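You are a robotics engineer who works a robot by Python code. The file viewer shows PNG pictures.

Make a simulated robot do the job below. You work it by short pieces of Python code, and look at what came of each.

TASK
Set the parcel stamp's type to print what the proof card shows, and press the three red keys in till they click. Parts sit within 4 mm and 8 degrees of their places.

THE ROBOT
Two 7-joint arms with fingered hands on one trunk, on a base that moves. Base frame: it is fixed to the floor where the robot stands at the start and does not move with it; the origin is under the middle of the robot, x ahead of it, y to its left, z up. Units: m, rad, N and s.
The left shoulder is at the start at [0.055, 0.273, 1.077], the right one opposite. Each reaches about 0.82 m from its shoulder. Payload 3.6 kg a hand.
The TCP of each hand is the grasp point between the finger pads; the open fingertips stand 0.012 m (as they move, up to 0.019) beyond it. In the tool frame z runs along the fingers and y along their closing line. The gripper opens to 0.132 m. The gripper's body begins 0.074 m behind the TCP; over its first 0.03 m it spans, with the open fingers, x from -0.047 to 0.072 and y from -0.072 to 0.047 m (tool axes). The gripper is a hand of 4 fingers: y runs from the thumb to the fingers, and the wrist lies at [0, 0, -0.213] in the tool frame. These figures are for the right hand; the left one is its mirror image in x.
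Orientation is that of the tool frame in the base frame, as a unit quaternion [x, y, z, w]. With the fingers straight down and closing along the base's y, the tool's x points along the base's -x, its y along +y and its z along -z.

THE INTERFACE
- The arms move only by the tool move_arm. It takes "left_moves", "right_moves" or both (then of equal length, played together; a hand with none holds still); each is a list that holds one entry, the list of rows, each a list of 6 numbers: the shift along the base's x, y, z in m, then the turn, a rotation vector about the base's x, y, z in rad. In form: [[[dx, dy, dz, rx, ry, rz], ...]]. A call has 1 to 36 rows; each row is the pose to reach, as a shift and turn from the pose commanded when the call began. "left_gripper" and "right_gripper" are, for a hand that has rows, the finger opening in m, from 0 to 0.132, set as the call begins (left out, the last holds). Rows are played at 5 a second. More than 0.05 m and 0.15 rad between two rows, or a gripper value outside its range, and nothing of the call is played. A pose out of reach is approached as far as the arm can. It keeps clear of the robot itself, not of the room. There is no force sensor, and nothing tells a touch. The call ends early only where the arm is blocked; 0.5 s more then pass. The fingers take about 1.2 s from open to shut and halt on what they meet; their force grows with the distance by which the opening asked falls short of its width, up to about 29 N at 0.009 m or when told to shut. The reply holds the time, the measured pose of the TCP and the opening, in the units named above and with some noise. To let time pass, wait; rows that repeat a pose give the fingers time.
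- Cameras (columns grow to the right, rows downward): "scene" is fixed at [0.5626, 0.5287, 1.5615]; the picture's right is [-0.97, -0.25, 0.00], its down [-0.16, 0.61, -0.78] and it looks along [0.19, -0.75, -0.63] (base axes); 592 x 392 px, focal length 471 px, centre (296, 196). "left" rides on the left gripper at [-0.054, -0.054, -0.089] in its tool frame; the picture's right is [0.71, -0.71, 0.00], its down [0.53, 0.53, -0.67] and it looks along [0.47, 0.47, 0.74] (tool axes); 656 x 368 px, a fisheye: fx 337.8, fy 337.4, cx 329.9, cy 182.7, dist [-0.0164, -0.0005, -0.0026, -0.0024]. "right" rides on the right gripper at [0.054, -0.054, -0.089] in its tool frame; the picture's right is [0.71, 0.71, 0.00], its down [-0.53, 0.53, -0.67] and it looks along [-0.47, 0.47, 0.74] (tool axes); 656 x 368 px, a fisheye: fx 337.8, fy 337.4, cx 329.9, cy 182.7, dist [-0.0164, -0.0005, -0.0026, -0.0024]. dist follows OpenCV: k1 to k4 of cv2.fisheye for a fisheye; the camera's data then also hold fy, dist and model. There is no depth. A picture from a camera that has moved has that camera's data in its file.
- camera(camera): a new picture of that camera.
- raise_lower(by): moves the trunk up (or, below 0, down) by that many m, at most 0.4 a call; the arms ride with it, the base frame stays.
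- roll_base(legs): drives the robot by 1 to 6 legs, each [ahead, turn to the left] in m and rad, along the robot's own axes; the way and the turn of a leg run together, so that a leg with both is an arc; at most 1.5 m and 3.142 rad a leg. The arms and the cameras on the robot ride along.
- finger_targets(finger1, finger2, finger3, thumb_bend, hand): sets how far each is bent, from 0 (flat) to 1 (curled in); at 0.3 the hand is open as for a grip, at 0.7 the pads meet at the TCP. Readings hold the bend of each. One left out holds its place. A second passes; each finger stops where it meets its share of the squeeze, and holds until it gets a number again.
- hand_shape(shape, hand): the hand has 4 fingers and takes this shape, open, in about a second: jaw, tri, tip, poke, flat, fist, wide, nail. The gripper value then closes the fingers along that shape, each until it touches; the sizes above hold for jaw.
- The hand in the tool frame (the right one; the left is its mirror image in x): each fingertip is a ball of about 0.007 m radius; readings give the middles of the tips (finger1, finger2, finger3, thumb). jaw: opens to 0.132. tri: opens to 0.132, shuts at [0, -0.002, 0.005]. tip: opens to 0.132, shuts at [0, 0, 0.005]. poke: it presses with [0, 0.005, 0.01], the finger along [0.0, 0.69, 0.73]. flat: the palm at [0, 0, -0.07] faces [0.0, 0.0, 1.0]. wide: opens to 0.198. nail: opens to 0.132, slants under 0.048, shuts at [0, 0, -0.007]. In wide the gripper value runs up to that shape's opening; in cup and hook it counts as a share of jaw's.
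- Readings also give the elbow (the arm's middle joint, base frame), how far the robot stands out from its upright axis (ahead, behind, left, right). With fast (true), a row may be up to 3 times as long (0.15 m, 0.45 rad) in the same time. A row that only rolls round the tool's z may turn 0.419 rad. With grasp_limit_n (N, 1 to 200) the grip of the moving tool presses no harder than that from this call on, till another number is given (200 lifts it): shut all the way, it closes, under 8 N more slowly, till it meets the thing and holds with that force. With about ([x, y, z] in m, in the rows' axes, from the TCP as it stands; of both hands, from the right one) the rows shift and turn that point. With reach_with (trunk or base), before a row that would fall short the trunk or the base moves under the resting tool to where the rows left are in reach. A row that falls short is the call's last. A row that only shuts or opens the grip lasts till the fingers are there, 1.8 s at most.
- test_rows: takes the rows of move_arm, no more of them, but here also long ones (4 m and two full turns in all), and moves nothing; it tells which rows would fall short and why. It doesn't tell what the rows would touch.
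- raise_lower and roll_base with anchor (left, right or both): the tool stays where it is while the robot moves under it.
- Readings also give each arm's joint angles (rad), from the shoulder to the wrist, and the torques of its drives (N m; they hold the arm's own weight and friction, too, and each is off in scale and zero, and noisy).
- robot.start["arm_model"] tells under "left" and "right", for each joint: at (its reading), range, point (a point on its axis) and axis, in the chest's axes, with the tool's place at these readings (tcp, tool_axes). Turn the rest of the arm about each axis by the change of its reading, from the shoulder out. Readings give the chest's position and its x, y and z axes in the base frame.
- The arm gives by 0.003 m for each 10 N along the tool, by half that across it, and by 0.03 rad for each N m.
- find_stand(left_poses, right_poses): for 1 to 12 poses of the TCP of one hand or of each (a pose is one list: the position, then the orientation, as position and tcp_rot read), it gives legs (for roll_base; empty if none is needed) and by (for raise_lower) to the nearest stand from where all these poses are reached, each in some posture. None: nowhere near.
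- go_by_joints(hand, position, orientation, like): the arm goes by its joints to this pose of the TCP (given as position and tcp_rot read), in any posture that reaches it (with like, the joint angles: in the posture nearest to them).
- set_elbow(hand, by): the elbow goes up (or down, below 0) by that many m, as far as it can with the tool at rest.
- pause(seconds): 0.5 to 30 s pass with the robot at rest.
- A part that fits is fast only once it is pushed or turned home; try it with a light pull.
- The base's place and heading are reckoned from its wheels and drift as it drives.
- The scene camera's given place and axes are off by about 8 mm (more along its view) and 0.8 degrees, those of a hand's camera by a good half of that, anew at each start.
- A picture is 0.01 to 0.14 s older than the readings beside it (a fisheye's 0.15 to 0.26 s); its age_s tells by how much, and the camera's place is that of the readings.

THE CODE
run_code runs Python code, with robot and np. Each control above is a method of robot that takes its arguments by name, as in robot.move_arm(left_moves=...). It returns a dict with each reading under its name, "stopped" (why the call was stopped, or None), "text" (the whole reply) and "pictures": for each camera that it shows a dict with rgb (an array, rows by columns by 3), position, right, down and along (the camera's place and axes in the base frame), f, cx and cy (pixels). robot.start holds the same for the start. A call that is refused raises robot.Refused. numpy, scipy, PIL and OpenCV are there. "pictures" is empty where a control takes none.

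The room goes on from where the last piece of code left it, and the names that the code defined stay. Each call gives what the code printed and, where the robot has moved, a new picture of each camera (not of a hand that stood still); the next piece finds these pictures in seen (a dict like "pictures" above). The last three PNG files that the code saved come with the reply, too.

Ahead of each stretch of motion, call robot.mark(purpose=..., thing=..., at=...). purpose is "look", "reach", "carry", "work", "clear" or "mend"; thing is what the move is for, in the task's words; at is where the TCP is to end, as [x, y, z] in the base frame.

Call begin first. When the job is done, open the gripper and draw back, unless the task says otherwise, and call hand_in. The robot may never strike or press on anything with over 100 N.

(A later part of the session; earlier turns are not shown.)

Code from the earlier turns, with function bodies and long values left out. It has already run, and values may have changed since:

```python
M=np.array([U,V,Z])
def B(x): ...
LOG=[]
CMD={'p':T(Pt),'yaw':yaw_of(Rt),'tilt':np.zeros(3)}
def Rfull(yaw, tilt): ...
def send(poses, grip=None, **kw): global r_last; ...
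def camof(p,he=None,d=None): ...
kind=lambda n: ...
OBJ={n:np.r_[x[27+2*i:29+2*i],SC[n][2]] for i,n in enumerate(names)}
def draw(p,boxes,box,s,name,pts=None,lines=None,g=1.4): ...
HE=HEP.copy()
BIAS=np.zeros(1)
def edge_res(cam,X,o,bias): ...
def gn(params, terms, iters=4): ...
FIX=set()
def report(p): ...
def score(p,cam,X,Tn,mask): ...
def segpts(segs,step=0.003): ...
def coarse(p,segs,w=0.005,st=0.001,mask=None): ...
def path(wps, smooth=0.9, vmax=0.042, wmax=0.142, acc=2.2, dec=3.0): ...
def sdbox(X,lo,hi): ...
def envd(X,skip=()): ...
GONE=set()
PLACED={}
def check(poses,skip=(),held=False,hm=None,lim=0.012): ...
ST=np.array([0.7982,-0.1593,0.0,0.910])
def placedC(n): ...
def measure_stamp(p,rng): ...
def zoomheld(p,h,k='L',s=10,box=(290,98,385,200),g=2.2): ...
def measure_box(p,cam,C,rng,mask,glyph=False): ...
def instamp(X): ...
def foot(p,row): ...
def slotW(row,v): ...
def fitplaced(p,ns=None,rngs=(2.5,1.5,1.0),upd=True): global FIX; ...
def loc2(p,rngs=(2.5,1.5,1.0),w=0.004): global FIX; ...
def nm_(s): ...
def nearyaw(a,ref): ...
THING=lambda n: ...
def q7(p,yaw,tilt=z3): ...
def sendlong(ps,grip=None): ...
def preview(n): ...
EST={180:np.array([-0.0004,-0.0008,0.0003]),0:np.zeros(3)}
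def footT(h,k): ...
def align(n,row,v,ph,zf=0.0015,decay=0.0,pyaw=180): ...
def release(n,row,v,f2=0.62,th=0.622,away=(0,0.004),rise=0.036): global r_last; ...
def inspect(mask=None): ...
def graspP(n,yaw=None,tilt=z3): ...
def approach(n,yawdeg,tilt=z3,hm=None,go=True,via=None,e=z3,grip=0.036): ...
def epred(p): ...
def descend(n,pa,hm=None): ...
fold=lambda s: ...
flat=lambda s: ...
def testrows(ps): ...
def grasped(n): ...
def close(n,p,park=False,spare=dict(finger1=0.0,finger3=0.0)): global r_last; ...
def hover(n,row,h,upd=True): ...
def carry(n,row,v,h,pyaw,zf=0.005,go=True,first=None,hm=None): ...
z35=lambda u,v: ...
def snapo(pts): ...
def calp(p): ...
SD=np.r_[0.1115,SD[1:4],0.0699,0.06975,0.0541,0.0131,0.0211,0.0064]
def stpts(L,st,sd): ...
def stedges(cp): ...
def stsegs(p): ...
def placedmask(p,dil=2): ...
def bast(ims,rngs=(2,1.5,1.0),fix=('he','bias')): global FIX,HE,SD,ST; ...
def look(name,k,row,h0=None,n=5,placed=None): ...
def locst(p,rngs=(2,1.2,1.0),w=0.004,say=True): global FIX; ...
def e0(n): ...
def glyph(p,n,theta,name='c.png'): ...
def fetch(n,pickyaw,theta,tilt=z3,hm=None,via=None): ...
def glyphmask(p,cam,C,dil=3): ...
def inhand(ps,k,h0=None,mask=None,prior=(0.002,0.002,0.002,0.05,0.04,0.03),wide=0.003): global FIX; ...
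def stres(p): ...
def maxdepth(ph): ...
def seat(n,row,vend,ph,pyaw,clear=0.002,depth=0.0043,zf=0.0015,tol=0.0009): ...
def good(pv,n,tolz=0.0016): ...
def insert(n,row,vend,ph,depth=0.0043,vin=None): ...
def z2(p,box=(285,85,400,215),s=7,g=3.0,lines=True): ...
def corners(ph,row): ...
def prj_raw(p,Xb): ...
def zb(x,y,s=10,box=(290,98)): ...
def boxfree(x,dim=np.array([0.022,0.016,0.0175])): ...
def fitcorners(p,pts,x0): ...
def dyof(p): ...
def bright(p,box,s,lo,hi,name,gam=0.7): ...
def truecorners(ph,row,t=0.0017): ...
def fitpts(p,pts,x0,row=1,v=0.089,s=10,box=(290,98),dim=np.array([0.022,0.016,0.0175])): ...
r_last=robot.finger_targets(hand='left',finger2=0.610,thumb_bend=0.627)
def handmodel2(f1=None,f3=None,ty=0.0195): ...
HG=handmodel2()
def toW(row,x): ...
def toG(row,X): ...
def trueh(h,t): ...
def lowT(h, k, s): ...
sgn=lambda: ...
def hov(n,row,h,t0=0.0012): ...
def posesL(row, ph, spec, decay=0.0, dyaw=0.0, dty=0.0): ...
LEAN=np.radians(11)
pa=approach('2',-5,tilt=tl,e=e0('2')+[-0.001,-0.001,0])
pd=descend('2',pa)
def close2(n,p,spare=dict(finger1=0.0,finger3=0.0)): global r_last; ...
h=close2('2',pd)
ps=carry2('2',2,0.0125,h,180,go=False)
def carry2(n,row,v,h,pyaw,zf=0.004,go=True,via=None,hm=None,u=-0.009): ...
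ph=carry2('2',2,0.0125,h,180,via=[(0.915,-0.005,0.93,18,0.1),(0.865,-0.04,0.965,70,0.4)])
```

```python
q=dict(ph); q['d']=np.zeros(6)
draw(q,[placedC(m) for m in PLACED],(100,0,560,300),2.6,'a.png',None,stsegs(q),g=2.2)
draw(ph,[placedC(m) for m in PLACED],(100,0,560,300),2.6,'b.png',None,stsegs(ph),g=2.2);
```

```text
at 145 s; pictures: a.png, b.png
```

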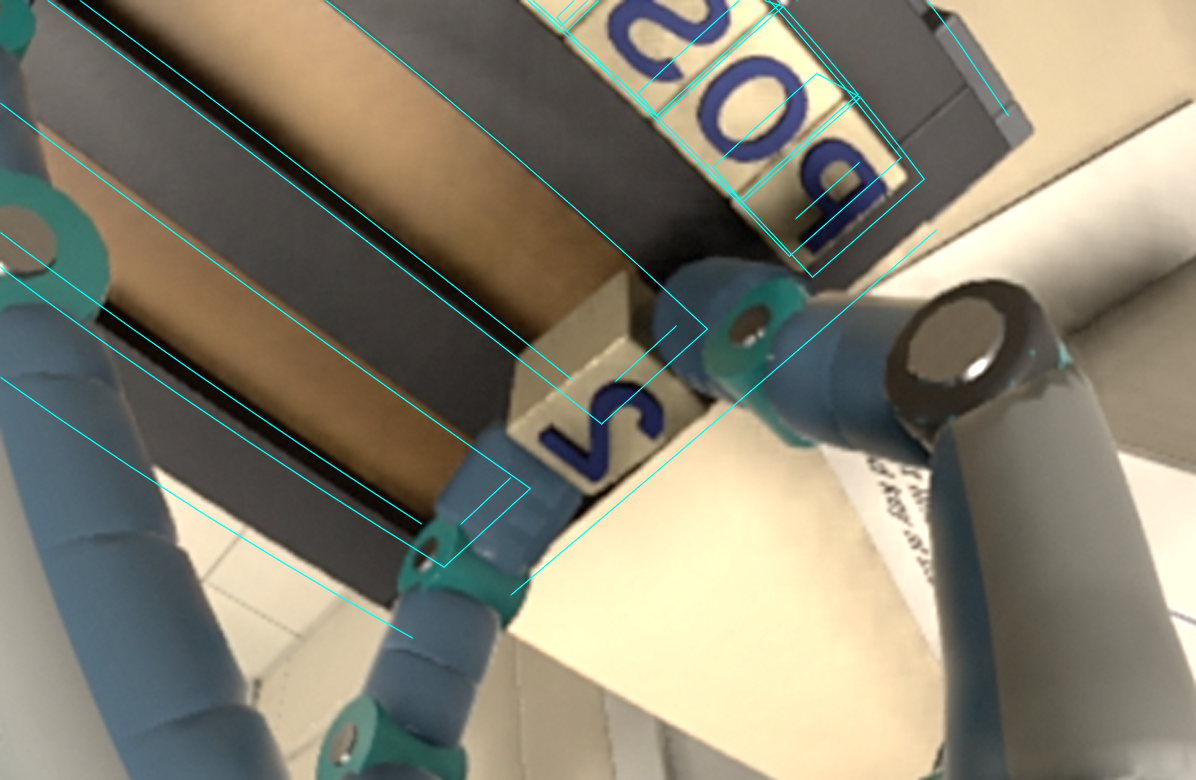

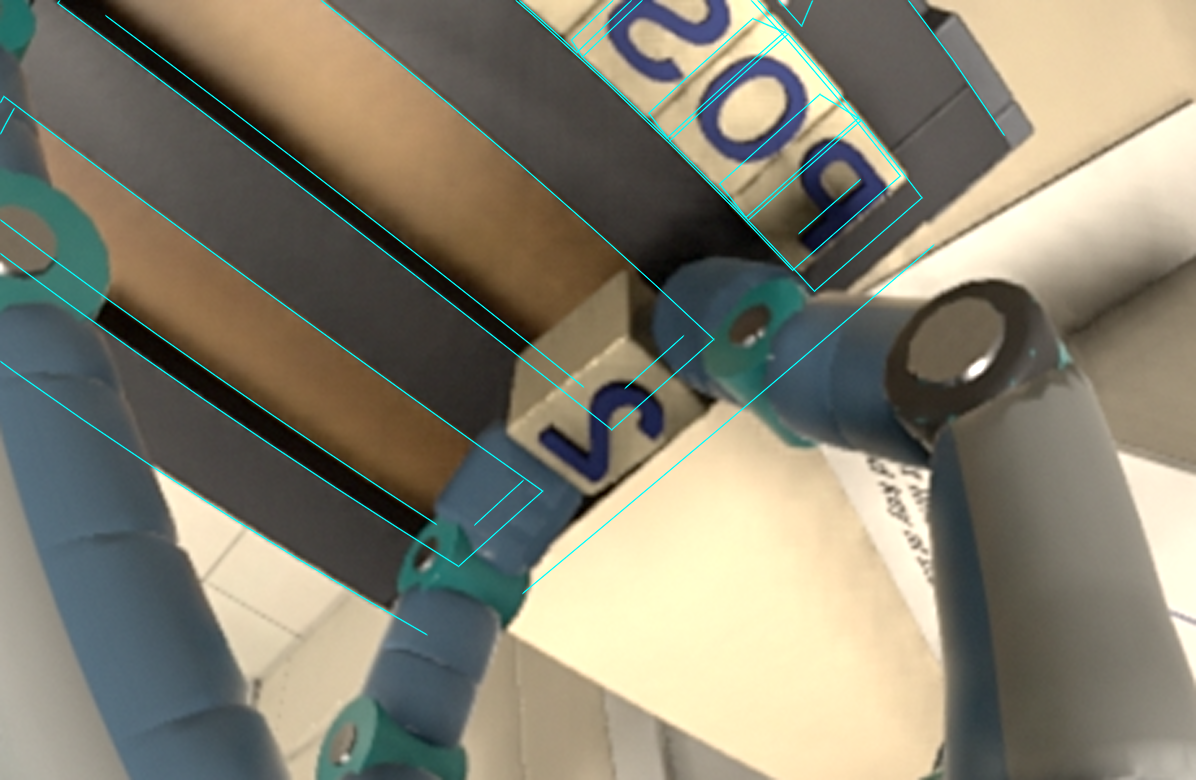

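```python
def scanv(p,w=0.008,say=False):
    cam=camof(p); segs=[s for s in stsegs(p) if abs(s[0][0]-s[1][0])>abs(s[0][1]-s[1][1])]
    X,Tn=segpts(segs); a=np.arange(-w,w+1e-9,0.00025); G=np.c_[0*a,a,0*a]; mk=p['mask']|placedmask(p,1)
    sc=score(p,cam,X[None]-G[:,None],Tn[None],mk)
    S=[]
    for m in p.get('placed',[]):
        C=placedC(m)[4:]; S+=[(C[i],C[(i+1)%4]) for i in range(4) if abs(C[i][0]-C[(i+1)%4][0])>0.015]
    if S:
        X,Tn=segpts(S); sc=sc+0.35*score(p,cam,X[None]-G[:,None],Tn[None],p['mask'])
    sc=sc-np.abs(p['d'][1]+a+0.001)*100
    if say: print(np.round(sc[::2],1))
    p['d'][1]+=a[np.argmax(sc)]; return a[np.argmax(sc)]
def locst(p,rngs=(2,1.2,1.0),w=0.004,say=True):
    global FIX
    FIX=set()
    def refine(rng):
        o=measure_stamp(p,rng); X=stpts(o[:,9:],ST,SD); P_={'d':p['d'].copy()}
        sd,rms,cnt=gn(P_,[(('d',),lambda d:d/np.r_[[0.003]*3,[0.002]*3],False),(('d',),lambda d:edge_res(camof(p,HE,d),X,o,BIAS[0]),True)],3); p['d']=P_['d']; return sd,rms,cnt
    if w:
        p['d']=np.zeros(6); coarse(p,stsegs(p),0.005,mask=p['mask']|placedmask(p,4)); refine(2); scanv(p)
    for rng in rngs: sd,rms,cnt=refine(rng)
    if say: print('loc rms',round(rms,2),cnt,'sd',np.round(sd['d'][:3]*1e3,2),end=' '); return report(p)
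ph=hov('2',2,ph['h'])
draw(ph,[placedC(m) for m in PLACED],(100,0,560,300),2.6,'b.png',None,stsegs(ph),g=2.2); print(r_last['chest position'],LOG[-3][0]['chest position'],r_last['left_joint angles'])
```

```text
in hand mm [-0.8   2.11  1.4 ] deg [1.48 1.06 0.44] sd [0.16 0.15 0.26 0.36 0.3  0.23] rms 0.25 72
loc rms 0.16 193 sd [0.05 0.12 0.08] vis-cmd [ 1.33 -1.11  4.89] [ 0.23  0.05 -0.08] | cam-cmd [-0.1 -1.4  0.6] | tcp-cmd [ 0.1 -0.1  0.7]
foot u,v,z mm [ 2.12 12.11 10.31] yaw -0.55 lean u,v [-9.7   0.85]
dy 1.36 near edge [-8.27 12.88  9.66] far edge [13.41 12.67 13.39] tips u,z [-14.5  21.5  16.8  26.3] tq [16.6  7.3  4.  -2.4 -0.2]
[0.3051, -0.0755, 1.149] [0.3058, -0.0751, 1.1474] [1.918, 0.321, -1.887, 1.204, -1.175, 1.138, 1.527]
at 145 s; pictures: a.png, b.png
```

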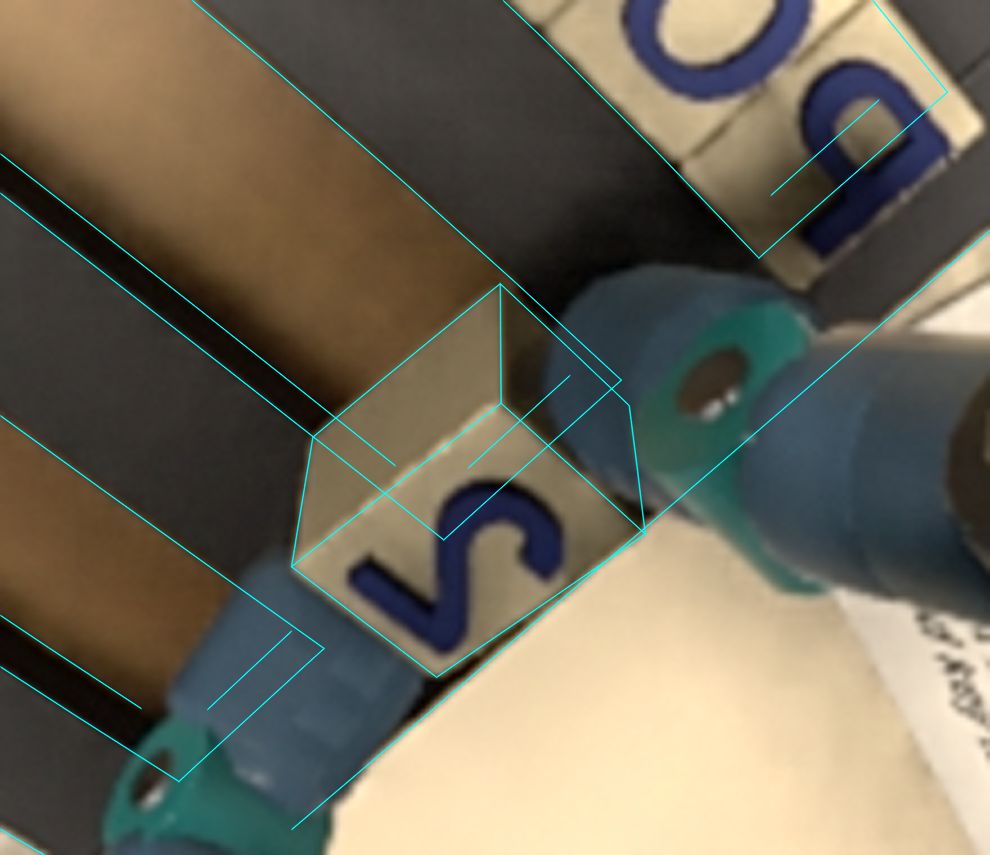

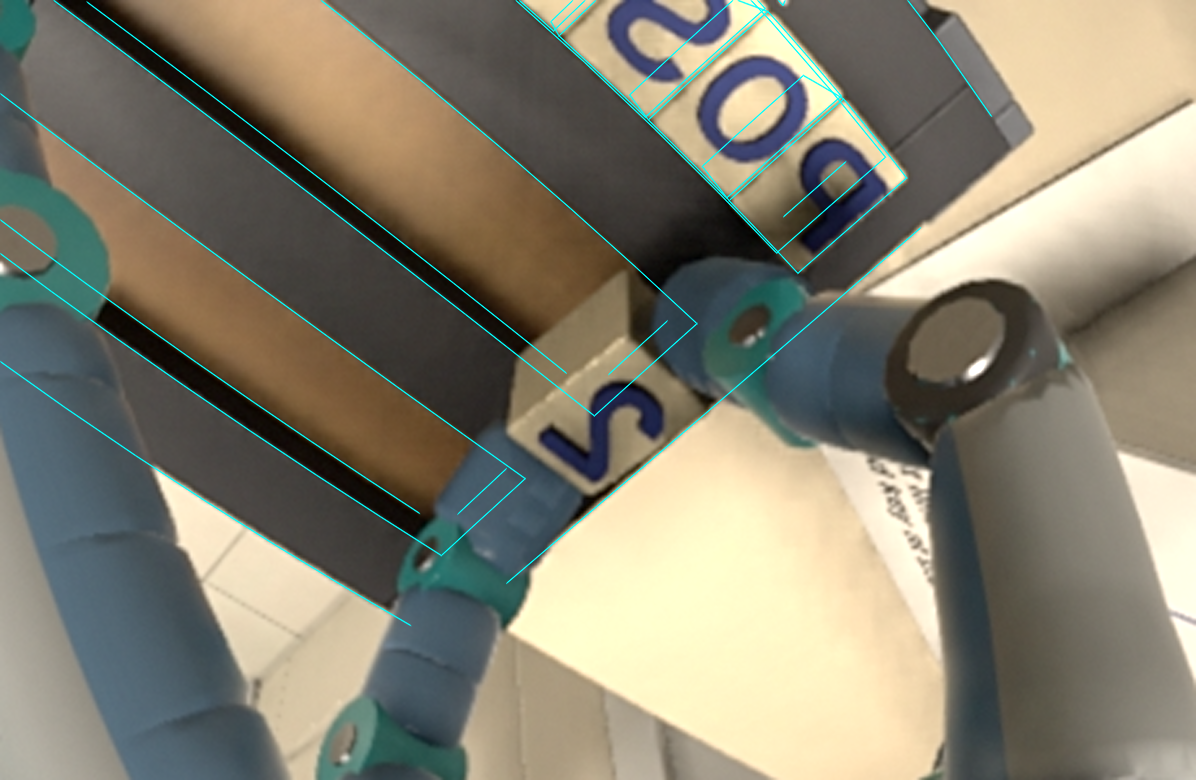

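```python
def dip(n,row,ph,v,u=-0.0091,z=-0.0019,decay=0.0):
    L=ph['L']; dl=np.clip(LEAN+np.arcsin(ph['ax'][0]),-0.06,0.06); dl=dl if abs(dl)>0.02 else 0; dy_=-ph['yw']*0.8
    N=3 if L[2]-z<0.007 else 4; sp=[]
    for i,(a,b) in enumerate({3:[(0.75,0.4),(1,0.85),(1,1)],4:[(0.6,0.25),(0.95,0.65),(1,0.93),(1,1)]}[N]):
        sp.append((L[0]+(u-L[0])*a,L[1]+(v-L[1])*b,L[2]+(z-L[2])*b,dl*a))
    send(posesL(row,ph,sp,decay,dy_)); return hov(n,row,ph['h'])
ph=dip('2',2,ph,0.0103,z=-0.0015)
```

```text
t 146.4 n 4 at [ 0.796  -0.2032  0.9261] err mm [-1.7  1.1  0.7] deg [ 0.17  0.22 -0.05] gap 0.0864 
in hand mm [-0.79  1.36  1.34] deg [-0.03  0.96  0.24] sd [0.18 0.19 0.3  0.45 0.33 0.28] rms 0.21 72
loc rms 0.19 186 sd [0.04 0.08 0.06] vis-cmd [ 0.06 -0.81  1.72] [ 0.24  0.41 -0.03] | cam-cmd [-0.3 -1.3  1.5] | tcp-cmd [-1.7  1.1  0.7]
foot u,v,z mm [ 0.17  9.9  -3.7 ] yaw 0.13 lean u,v [-9.1   0.66]
dy 1.86 near edge [-10.12  10.78  -3.74] far edge [11.6  10.83 -0.25] tips u,z [-16.8   7.5  16.5  12.5] tq [15.1  6.4  3.9 -2.1 -0.1]
at 146 s; pictures: scene, left, a.png
```

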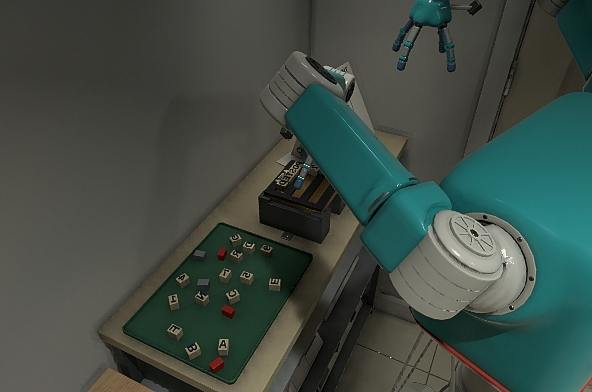

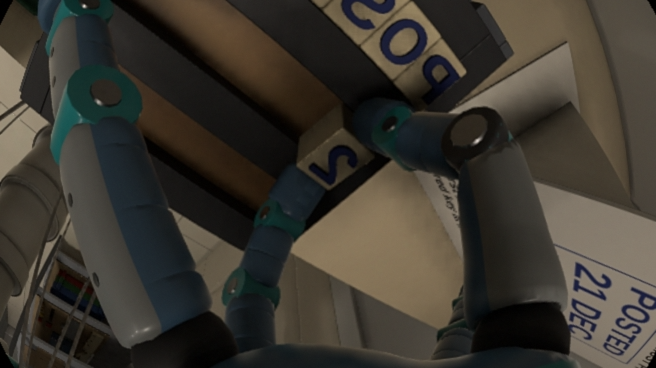

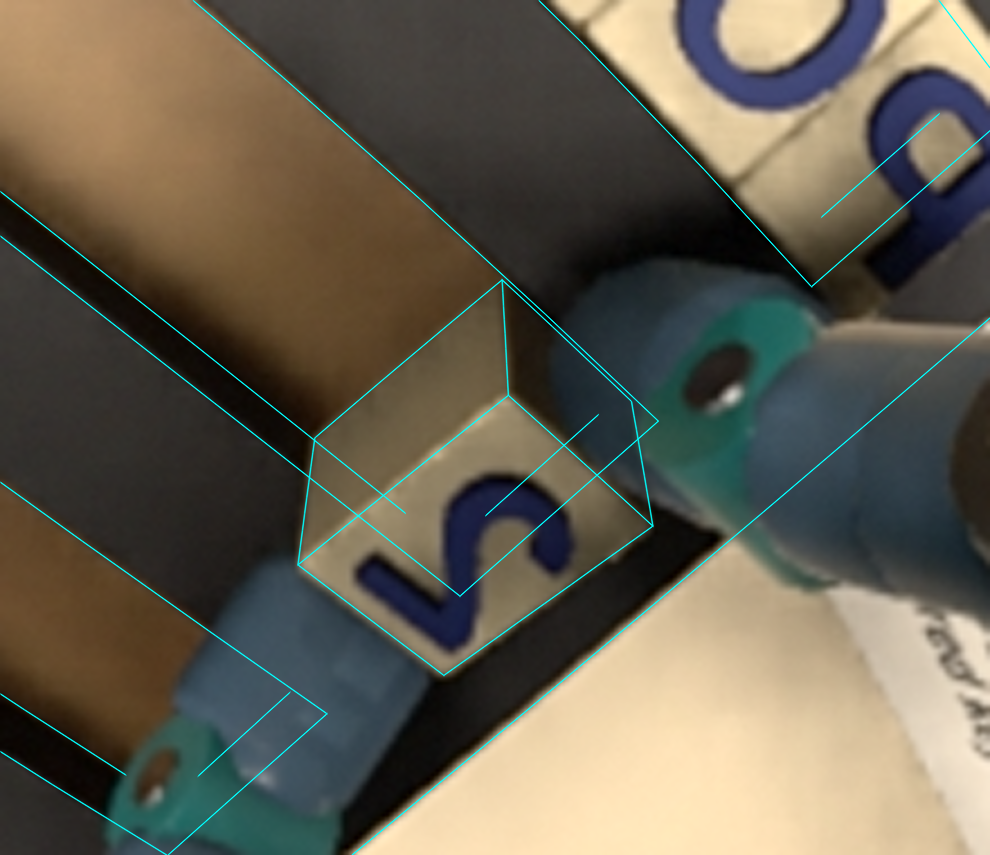

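```python
def sweep(n,row,ph,v,u=-0.0119,z=-0.0031,lean=np.radians(6.0),decay=0.0):
    L=ph['L']; dl=lean+np.arcsin(ph['ax'][0]); dl=float(np.clip(dl,-0.12,0.02)); z1=np.clip(L[2],-0.0028,-0.0020)
    sp=[(L[0]+(u-L[0])*0.35,L[1]+(v-L[1])*0.6,z1,0),(L[0]+(u-L[0])*0.9,v,z1,dl*0.3),(u-0.0002,v,(z1+z)/2,dl*0.8),(u+0.0002,v,z,dl)]
    send(posesL(row,ph,sp,decay,-ph['yw']*0.5)); return hov(n,row,ph['h'])
ph=sweep('2',2,ph,0.009)
```

```text
t 147.7 n 4 at [ 0.7967 -0.2062  0.9256] err mm [-0.5 -0.1  0.1] deg [-0.03 -0.24  0.43] gap 0.0863 
in hand mm [-1.13  0.06  2.46] deg [0.57 0.82 0.06] sd [0.19 0.19 0.31 0.5  0.31 0.27] rms 0.19 75
loc rms 0.18 181 sd [0.04 0.08 0.06] vis-cmd [ 0.06 -0.77  1.41] [ 0.12 -0.04  0.23] | cam-cmd [-1.7  0.4  1.6] | tcp-cmd [-0.5 -0.1  0.1]
foot u,v,z mm [ 0.31  8.48 -4.86] yaw 0.53 lean u,v [-7.04  0.63]
dy -0.91 near edge [-10.52   8.48  -6.13] far edge [11.31  8.68 -3.43] tips u,z [-19.6   8.5  14.7  12.1] tq [15.3  5.2  4.  -1.3  0.1]
at 148 s; pictures: scene, a.png
```

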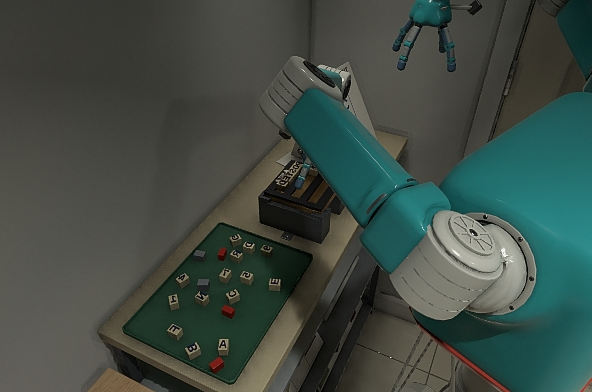

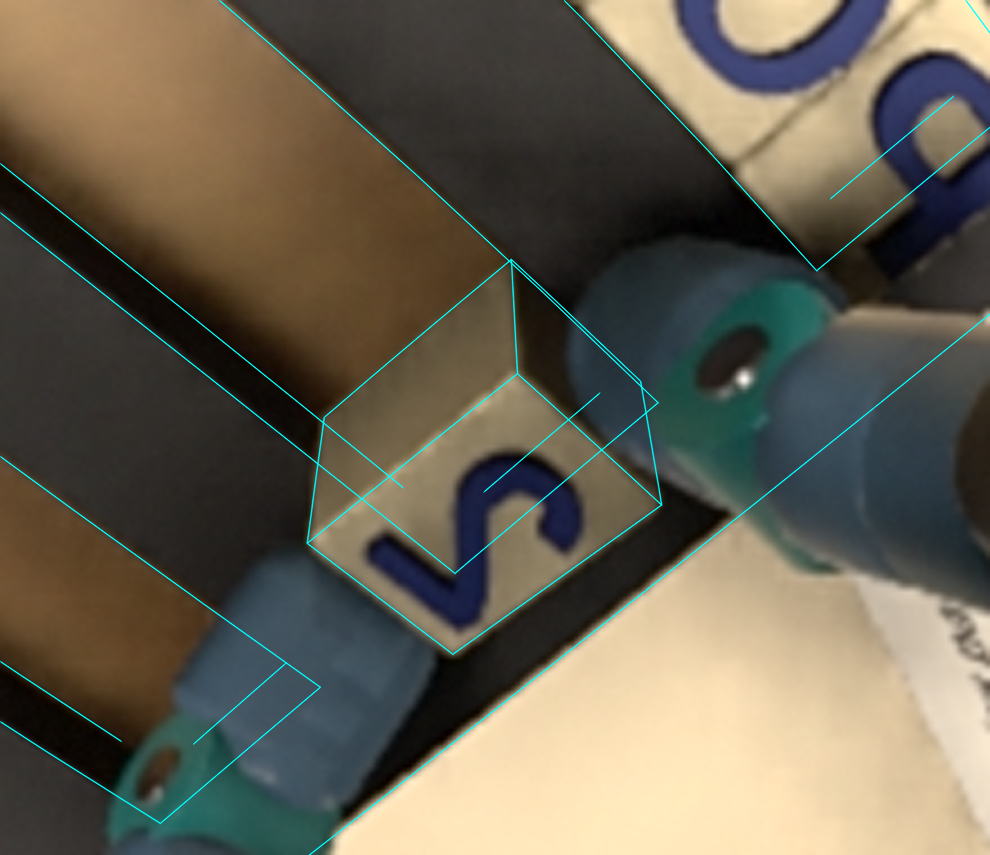

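```python
pv=release('2',2,0.0085,f2=0.618,th=0.630,away=(0,0.004)); print(good(pv,'2'))
```

```text
tips [-0.0002, 0.0191, 0.0047] [0.0004, -0.0211, 0.01]
t 150.6 n 4 at [ 0.798  -0.2017  0.9616] err mm [0.8 0.3 0.1] deg [0.04 0.   0.18] gap 0.0865 
loc rms 0.19 249 sd [0.07 0.14 0.1 ] vis-cmd [-0.43 -0.07 -0.45] [ 0.06  0.16 -0.23] | cam-cmd [ 0.3 -0.   0.4] | tcp-cmd [0.8 0.3 0.1]
  S u,v,z [ 0.05 40.46 -7.85] yaw 0.5 sd [0.08 0.48 1.93] rms 0.13 23
  O u,v,z [ 0.09 24.58 -7.79] yaw 0.0 sd [0.04 0.14 0.39] rms 0.3 47
  P u,v,z [ 0.43  8.85 -7.39] yaw 0.4 sd [0.04 0.17 0.37] rms 0.32 45
  2 u,v,z [-0.06  8.61 -7.65] yaw 0.5 sd [0.15 0.21 0.5 ] rms 0.21 44
0.008614692278397666
at 151 s; pictures: scene, left, a.png
```

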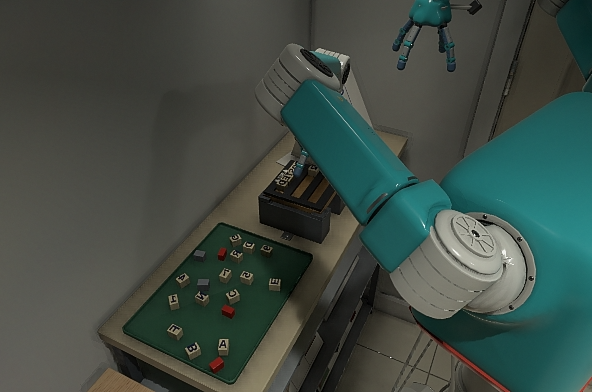

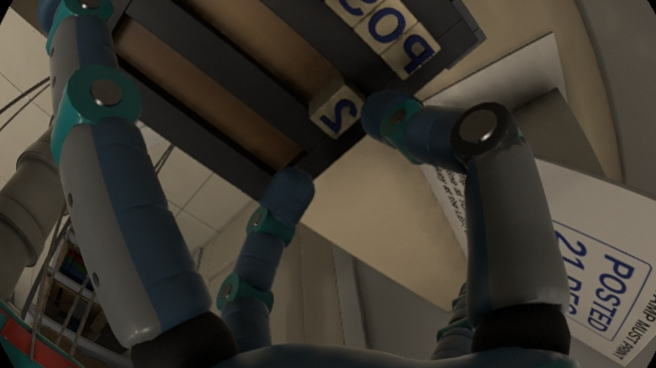

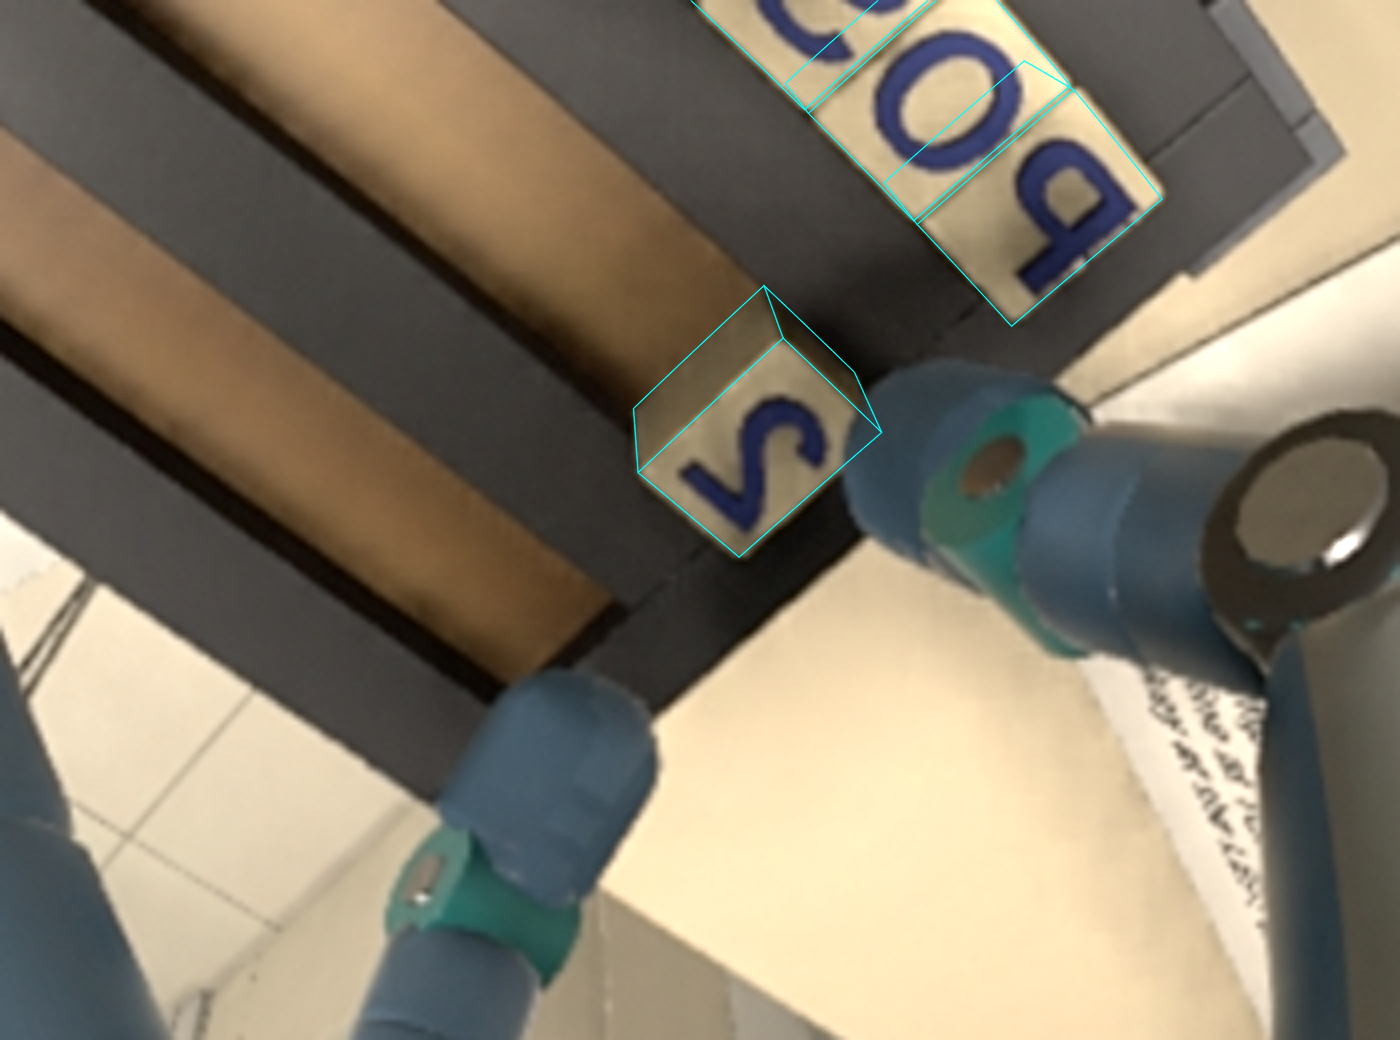

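```python
print({k:np.round(v,3) for k,v in OBJ.items() if k not in GONE})
for yw,tl in [(134,(0,0,0)),(134,(3.5,-6,0)),(134,(3.5,-8,0)),(-46,(0,0,0))]:
    ps=approach('1',yw,np.radians(tl),go=False,e=e0('1')); g=graspP('1',ps[-1][1],np.radians(tl)); check([ps[-1],(g,ps[-1][1],ps[-1][2])][-1:] if 0 else ps+[(g,ps[-1][1],ps[-1][2])],skip=('1',),lim=0.012)
    testrows(ps+[(g,ps[-1][1],ps[-1][2])]) if len(ps)<36 else None
```

```text
{'1': array([ 0.908,  0.207, -0.793]), '4': array([ 0.925,  0.155, -1.93 ]), 'b1': array([0.934, 0.082, 0.212]), 'k1': array([0.894, 0.058, 1.808]), 'R': array([ 0.863,  0.049, -0.076]), 'Da': array([0.853, 0.015, 0.106]), '7': array([ 0.855,  0.105, -1.521]), 'b2': array([0.882, 0.146, 0.451]), 'N': array([ 0.863,  0.178, -0.067]), 'F': array([ 0.864,  0.261, -0.029]), 'k2': array([ 0.802,  0.179, -0.01 ]), 'C': array([0.812, 0.146, 1.034]), '5': array([0.812, 0.093, 0.063]), '9': array([0.813, 0.007, 0.039]), 'Ea': array([0.753, 0.082, 0.336]), 'A': array([ 0.768,  0.25 , -1.132]), 'k3': array([0.759, 0.284, 1.19 ]), 'B': array([0.811, 0.279, 1.055]), 'G': array([0.891, 0.008, 0.988])}
1 yaw 134.6 q7 0.11
rows 15 near: {'wall': ('cam', 12, -9.1)}
rows 16 near: {'wall': ('cam', 12, -9.1), 'floor': ('f2', 15, 6.7)}
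every row is in reach
left fingertips at the last pose, as now bent (base frame): [[1.015, 0.08, 0.853], [0.92, 0.044, 0.836], [0.849, -0.029, 0.853], [0.942, 0.01, 0.836]]
1 yaw 134.6 q7 0.11
rows 15 near: {'wall': ('cam', 14, 3.2)}
rows 16 near: {'wall': ('cam', 14, 3.2), 'floor': ('f2', 15, 5.3), 'C': ('f3', 15, 11.2)}
every row is in reach
left fingertips at the last pose, as now bent (base frame): [[1.012, 0.08, 0.863], [0.92, 0.044, 0.834], [0.848, -0.029, 0.842], [0.942, 0.01, 0.837]]
1 yaw 134.6 q7 0.11
rows 15 near: {'wall': ('cam', 12, 5.9)}
rows 16 near: {'wall': ('cam', 12, 5.9), 'floor': ('f2', 15, 5.4), '4': ('th', 15, 12.0), 'C': ('f3', 15, 10.9)}
every row is in reach
left fingertips at the last pose, as now bent (base frame): [[1.011, 0.079, 0.866], [0.92, 0.044, 0.834], [0.848, -0.029, 0.839], [0.942, 0.01, 0.837]]
1 yaw -45.4 q7 -3.03
rows 33 near: {}
rows 34 near: {'floor': ('f2', 33, 6.7)}
left hand would fall short: row 25, 26, 27, 28, 29, 30 (row 25: joint 3, 7 at its end (1 is at the shoulder); short by 0.002 m and 0.96 rad; another posture of the arm reaches the last pose; with reach_with the robot looks for a place from which the rows are in reach)
left fingertips at the last pose, as now bent (base frame): [[0.847, -0.027, 0.853], [0.942, 0.009, 0.836], [1.012, 0.082, 0.853], [0.92, 0.043, 0.836]]
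at 151 s; pictures: scene
```

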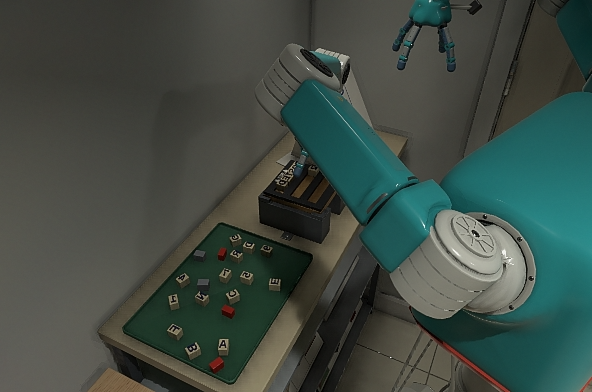

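```python
tl=np.radians([2,-9.5,0])
sv_=dict(CMD); CMD.update(p=graspP('1',np.radians(134.6),tl),yaw=np.radians(134.6),tilt=tl); carry2('1',2,0.0295,np.r_[0,0.0016,0.0024,-tl],180,go=False); CMD.update(sv_)
pa=approach('1',134,tilt=tl,e=e0('1')); glyph(pa,'1',-46)
```

```text
rows 15 near: {'stamp': ('held', 14, 4.3), '@2': ('held', 14, 5.4)}
1 yaw 134.6 q7 0.11
rows 15 near: {'wall': ('cam', 12, 5.9)}
t 154.1 n 15 at [0.9106 0.2024 0.8632] err mm [1.  0.6 0.2] deg [ 0.18 -0.12  0.02] gap 0.034 
loc rms 0.24 779 moved {'N': [0.1, -0.8, -0.1], 'k1': [0.5, -1.1, 0.5], 'B': [0.1, 0.8, 0.3], 'G': [0.4, 0.8, -0.1]}
vis-cmd [ 2.56  1.62 -1.33] [ 0.18 -0.27 -0.05] | cam-cmd [ 0.1 -1.3 -0.4] | tcp-cmd [1.  0.6 0.2]
1 [0.9082 0.2071] -45.1 pts 92 bend [0.04, 0.59, 0.04, 0.6]
at 154 s; pictures: scene, left, a.png, c.png
```

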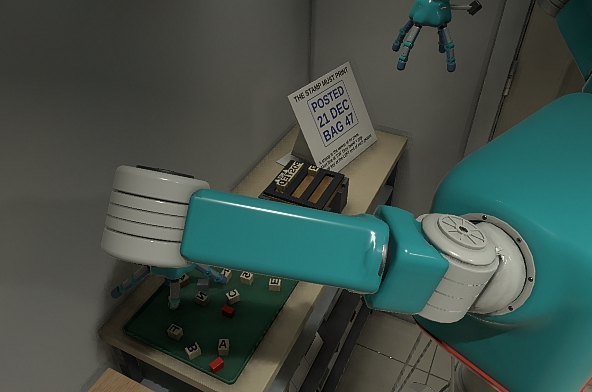

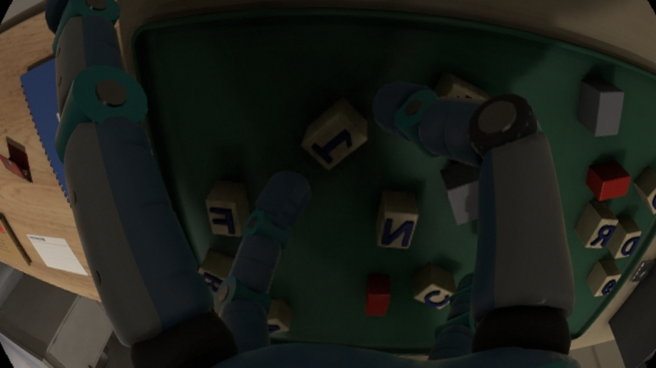

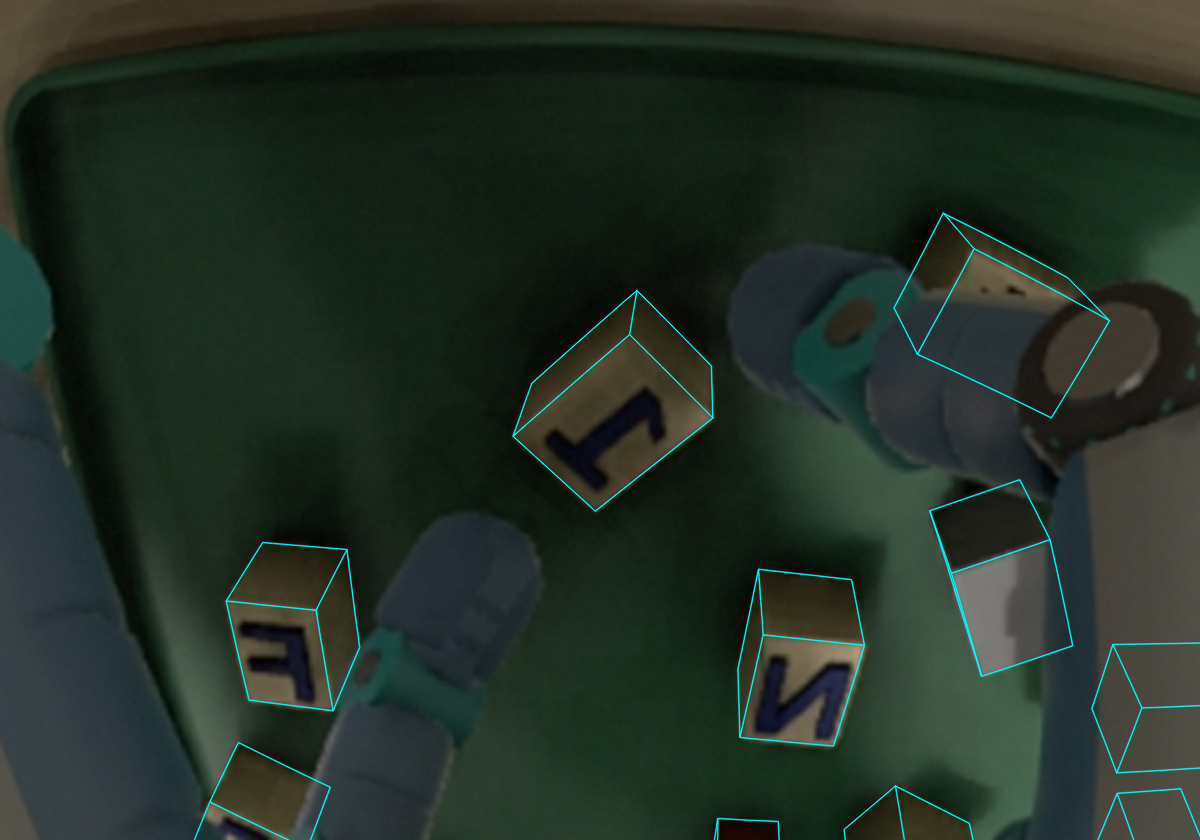

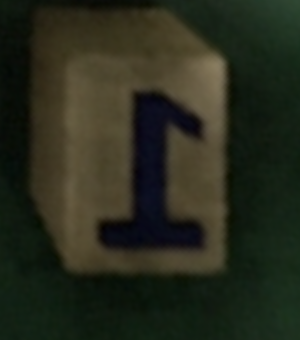

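```python
pd=descend('1',pa); h=close2('1',pd)
EST[180]=np.array([0.0005,-0.001,0.002])
ph=carry2('1',2,0.0300,h,180,zf=0.004)
```

```text
rows 4 near: {}
t 155.1 n 4 at [0.9058 0.2037 0.8416] err mm [-1.3 -0.3 -1.3] deg [-0.01 -0.1   0.26] gap 0.034 
loc rms 0.19 687 moved {}
vis-cmd [ 1.42  1.75 -0.12] [ 0.17 -0.21 -0.21] | cam-cmd [-1.3 -1.2  0.2] | tcp-cmd [-1.3 -0.3 -1.3]
1 [0.908  0.2072] -44.8 pts 96 bend [0.04, 0.59, 0.04, 0.6]
to go tool [ 0.13 -0.09  1.27] yaw 0.51
t 155.5 n 2 at [0.9069 0.2033 0.8411] err mm [-0.3 -0.7 -0.5] deg [-0.01 -0.1   0.26] gap 0.034 
tips [[-0.0992, -0.0001, -0.0116], [0.0004, 0.017, 0.0052], [0.0992, 0.0, -0.0121], [0.0001, -0.015, 0.0054]] fingers
in hand mm [-0.04  2.47  0.92] deg [-0.07 10.09 -0.06] sd [0.24 0.21 0.34 0.69 0.42 0.38] rms 0.12 75
dy 1.47
rows 15 near: {'stamp': ('held', 14, 1.8), '@2': ('held', 14, 5.6)}
t 160.1 n 15 at [ 0.7997 -0.1846  0.9328] err mm [ 0.4 -0.6 -0.8] deg [-0.14  0.24 -0.17] gap 0.0871 
in hand mm [-0.38  0.9   0.98] deg [-1.95 10.31  0.1 ] sd [0.17 0.18 0.27 0.54 0.28 0.27] rms 0.24 74
loc rms 0.2 265 sd [0.04 0.07 0.05] vis-cmd [-0.74 -0.23  0.77] [-0.09  0.4  -0.5 ] | cam-cmd [-0.3 -0.2  0.2] | tcp-cmd [ 0.4 -0.6 -0.8]
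foot u,v,z mm [ 1.39 30.4   4.07] yaw -1.44 lean u,v [-9.56  1.02]
dy 0.8 near edge [-9.23 30.95  2.97] far edge [12.45 30.41  6.65] tips u,z [-14.8  13.1  15.3  18.6] tq [16.4  7.2  3.8 -2.7 -0.3]
  2 u,v,z [-0.09  8.55 -7.75] yaw -0.1 sd [0.33 0.56 1.  ] rms 0.1 21
at 160 s; pictures: scene, left, b.png, a.png
```

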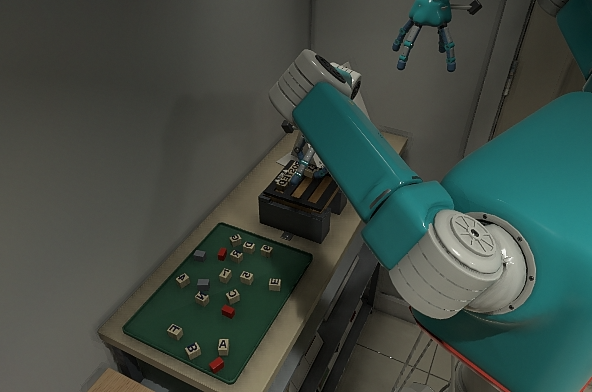

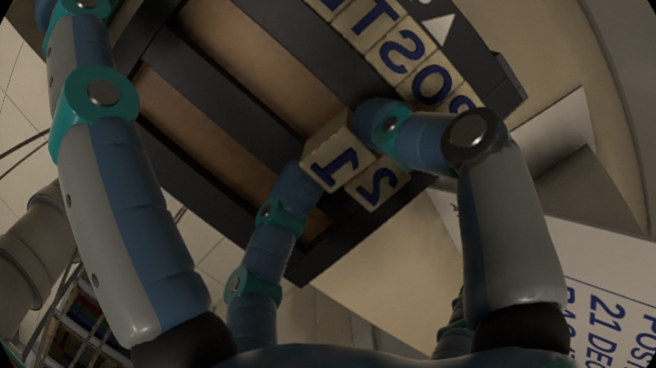

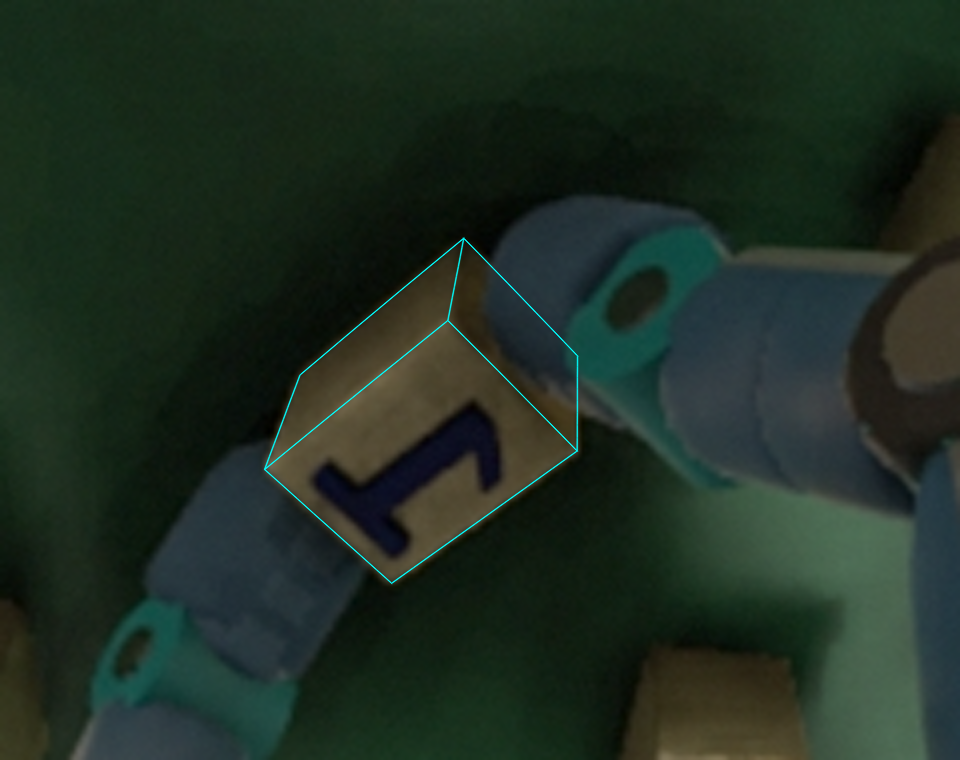

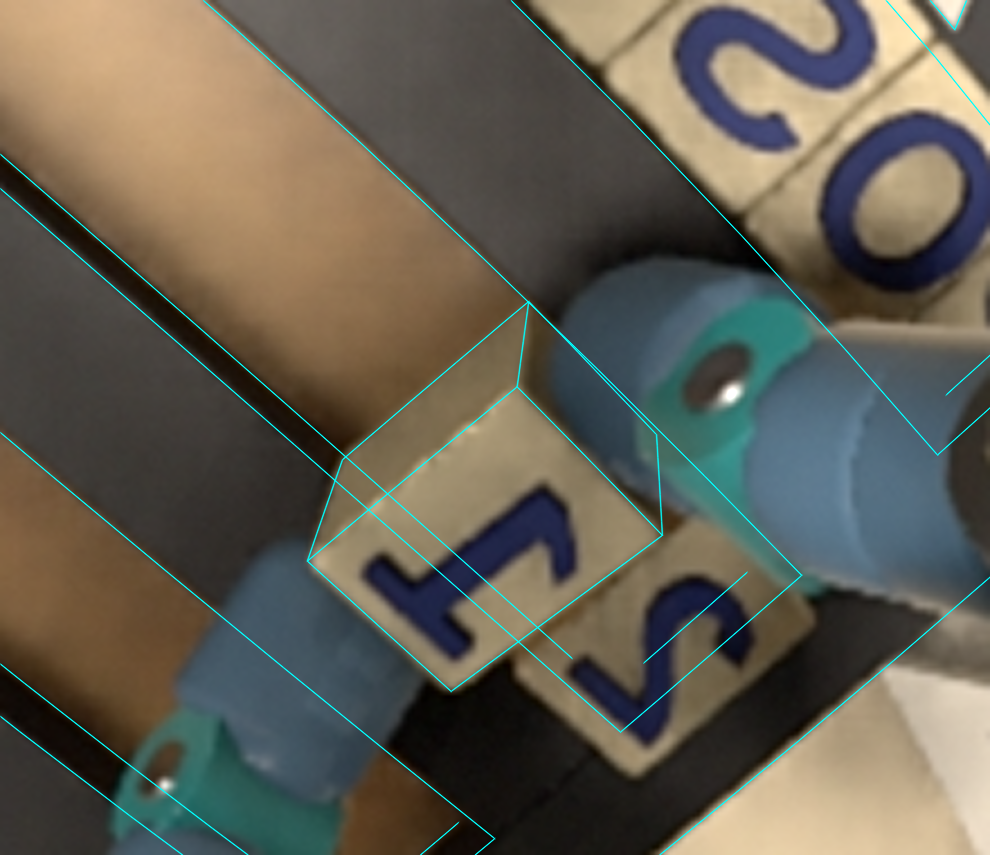

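```python
def dipped(ph): return ph['L'][2]<-0.0008 and ph['L'][0]>-0.0112
def isin(ph): return ph['Hi'][2]<0.0004 and ph['Hi'][0]<0.0118 and ph['L'][2]<-0.0015 and -np.arcsin(ph['ax'][0])<np.radians(11)
ph=dip('1',2,ph,0.0268,z=-0.0018)
if dipped(ph): ph=sweep('1',2,ph,0.0250,z=-0.0028,lean=np.radians(5.5)); print(isin(ph))
```

```text
t 161.2 n 3 at [ 0.798  -0.1879  0.9293] err mm [-0.9  0.1  0.2] deg [ 0.03  0.09 -0.1 ] gap 0.0871 
in hand mm [-0.32  0.87  1.05] deg [-1.74 10.56 -0.01] sd [0.19 0.21 0.32 0.64 0.32 0.31] rms 0.26 67
loc rms 0.16 209 sd [0.04 0.07 0.05] vis-cmd [-1.3  -0.15  0.96] [ 0.12  0.27 -0.6 ] | cam-cmd [-0.1 -0.6  1.1] | tcp-cmd [-0.9  0.1  0.2]
foot u,v,z mm [ 1.09 26.44 -0.29] yaw -0.46 lean u,v [-11.29   0.89]
dy 1.67 near edge [-9.31 27.1  -0.8 ] far edge [12.26 26.93  3.54] tips u,z [-15.5   8.3  15.9  16.7] tq [15.3  6.6  3.6 -3.  -0.3]
  2 u,v,z [-0.06  8.63 -7.69] yaw -0.2 sd [0.39 0.74 1.32] rms 0.08 17
t 162.4 n 4 at [ 0.7968 -0.1909  0.9282] err mm [-1.5 -0.9  2. ] deg [-0.29  0.14 -0.06] gap 0.0871 
in hand mm [-0.24  2.26  1.29] deg [ 4.16  8.22 -0.05] sd [0.2  0.18 0.34 0.45 0.27 0.25] rms 0.21 78
loc rms 0.19 249 sd [0.04 0.06 0.06] vis-cmd [-0.41 -0.8   3.  ] [-0.39  0.21 -0.27] | cam-cmd [-0.5 -1.8  2.7] | tcp-cmd [-1.5 -0.9  2. ]
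foot u,v,z mm [ 0.01 24.31 -1.47] yaw 0.21 lean u,v [-11.38  -1.03]
dy 0.58 near edge [-10.55  24.49  -3.17] far edge [11.01 24.56  1.2 ] tips u,z [-17.8   7.9  14.2  12.9] tq [12.3  6.3  2.4 -1.8 -0. ]
  2 u,v,z [-0.    8.38 -7.72] yaw 0.3 sd [0.46 0.66 1.13] rms 0.04 14
False
at 162 s; pictures: scene, left, a.png
```

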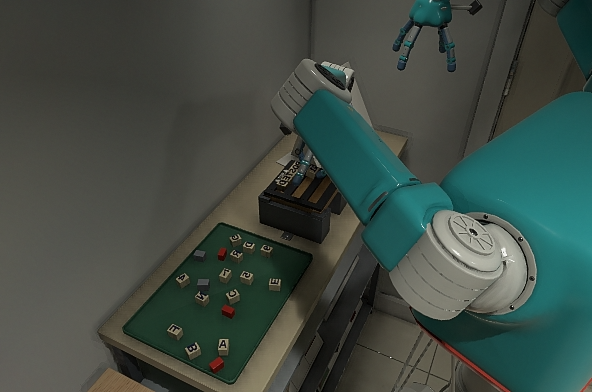

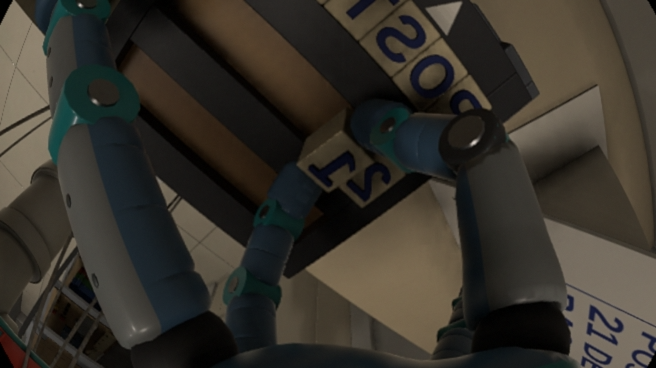

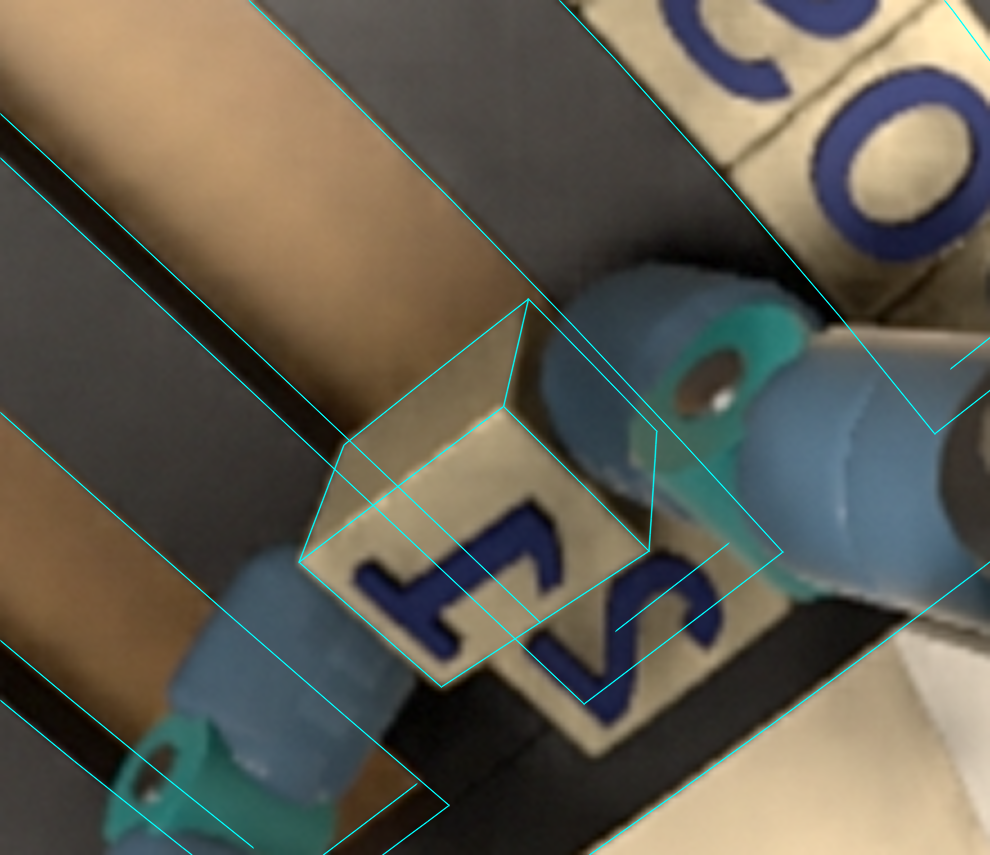

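```python
pv=release('1',2,0.025,f2=0.616,th=0.628,away=(0,0.004)); print(good(pv,'1'))
```

```text
tips [0.0007, 0.0178, 0.0062] [-0.0005, -0.0205, 0.0057]
t 164.9 n 4 at [ 0.7969 -0.1878  0.9625] err mm [-1.5 -1.8  0.3] deg [-0.19 -0.09 -0.07] gap 0.0878 
loc rms 0.18 278 sd [0.07 0.1  0.08] vis-cmd [-0.47 -1.66 -1.81] [-0.2   0.35 -0.34] | cam-cmd [-0.4 -2.3  0.2] | tcp-cmd [-1.5 -1.8  0.3]
  T u,v,z [ 0.21 56.68 -7.85] yaw 0.1 sd [0.06 0.23 1.98] rms 0.12 28
  S u,v,z [ 0.18 40.73 -7.84] yaw 0.4 sd [0.04 0.09 0.37] rms 0.28 57
  O u,v,z [ 0.48 24.78 -7.94] yaw -0.0 sd [0.04 0.13 0.4 ] rms 0.3 51
  1 u,v,z [ 0.07 24.72 -9.06] yaw 0.1 sd [0.15 0.16 0.52] rms 0.22 46
  P u,v,z [ 0.54  7.17 -9.1 ] yaw 0.8 sd [0.2  0.54 1.47] rms 0.32 28
  2 u,v,z [-0.1   9.3  -8.32] yaw -0.5 sd [0.36 0.46 1.16] rms 0.18 18
0.02471703964195742
at 165 s; pictures: scene, left, a.png
```

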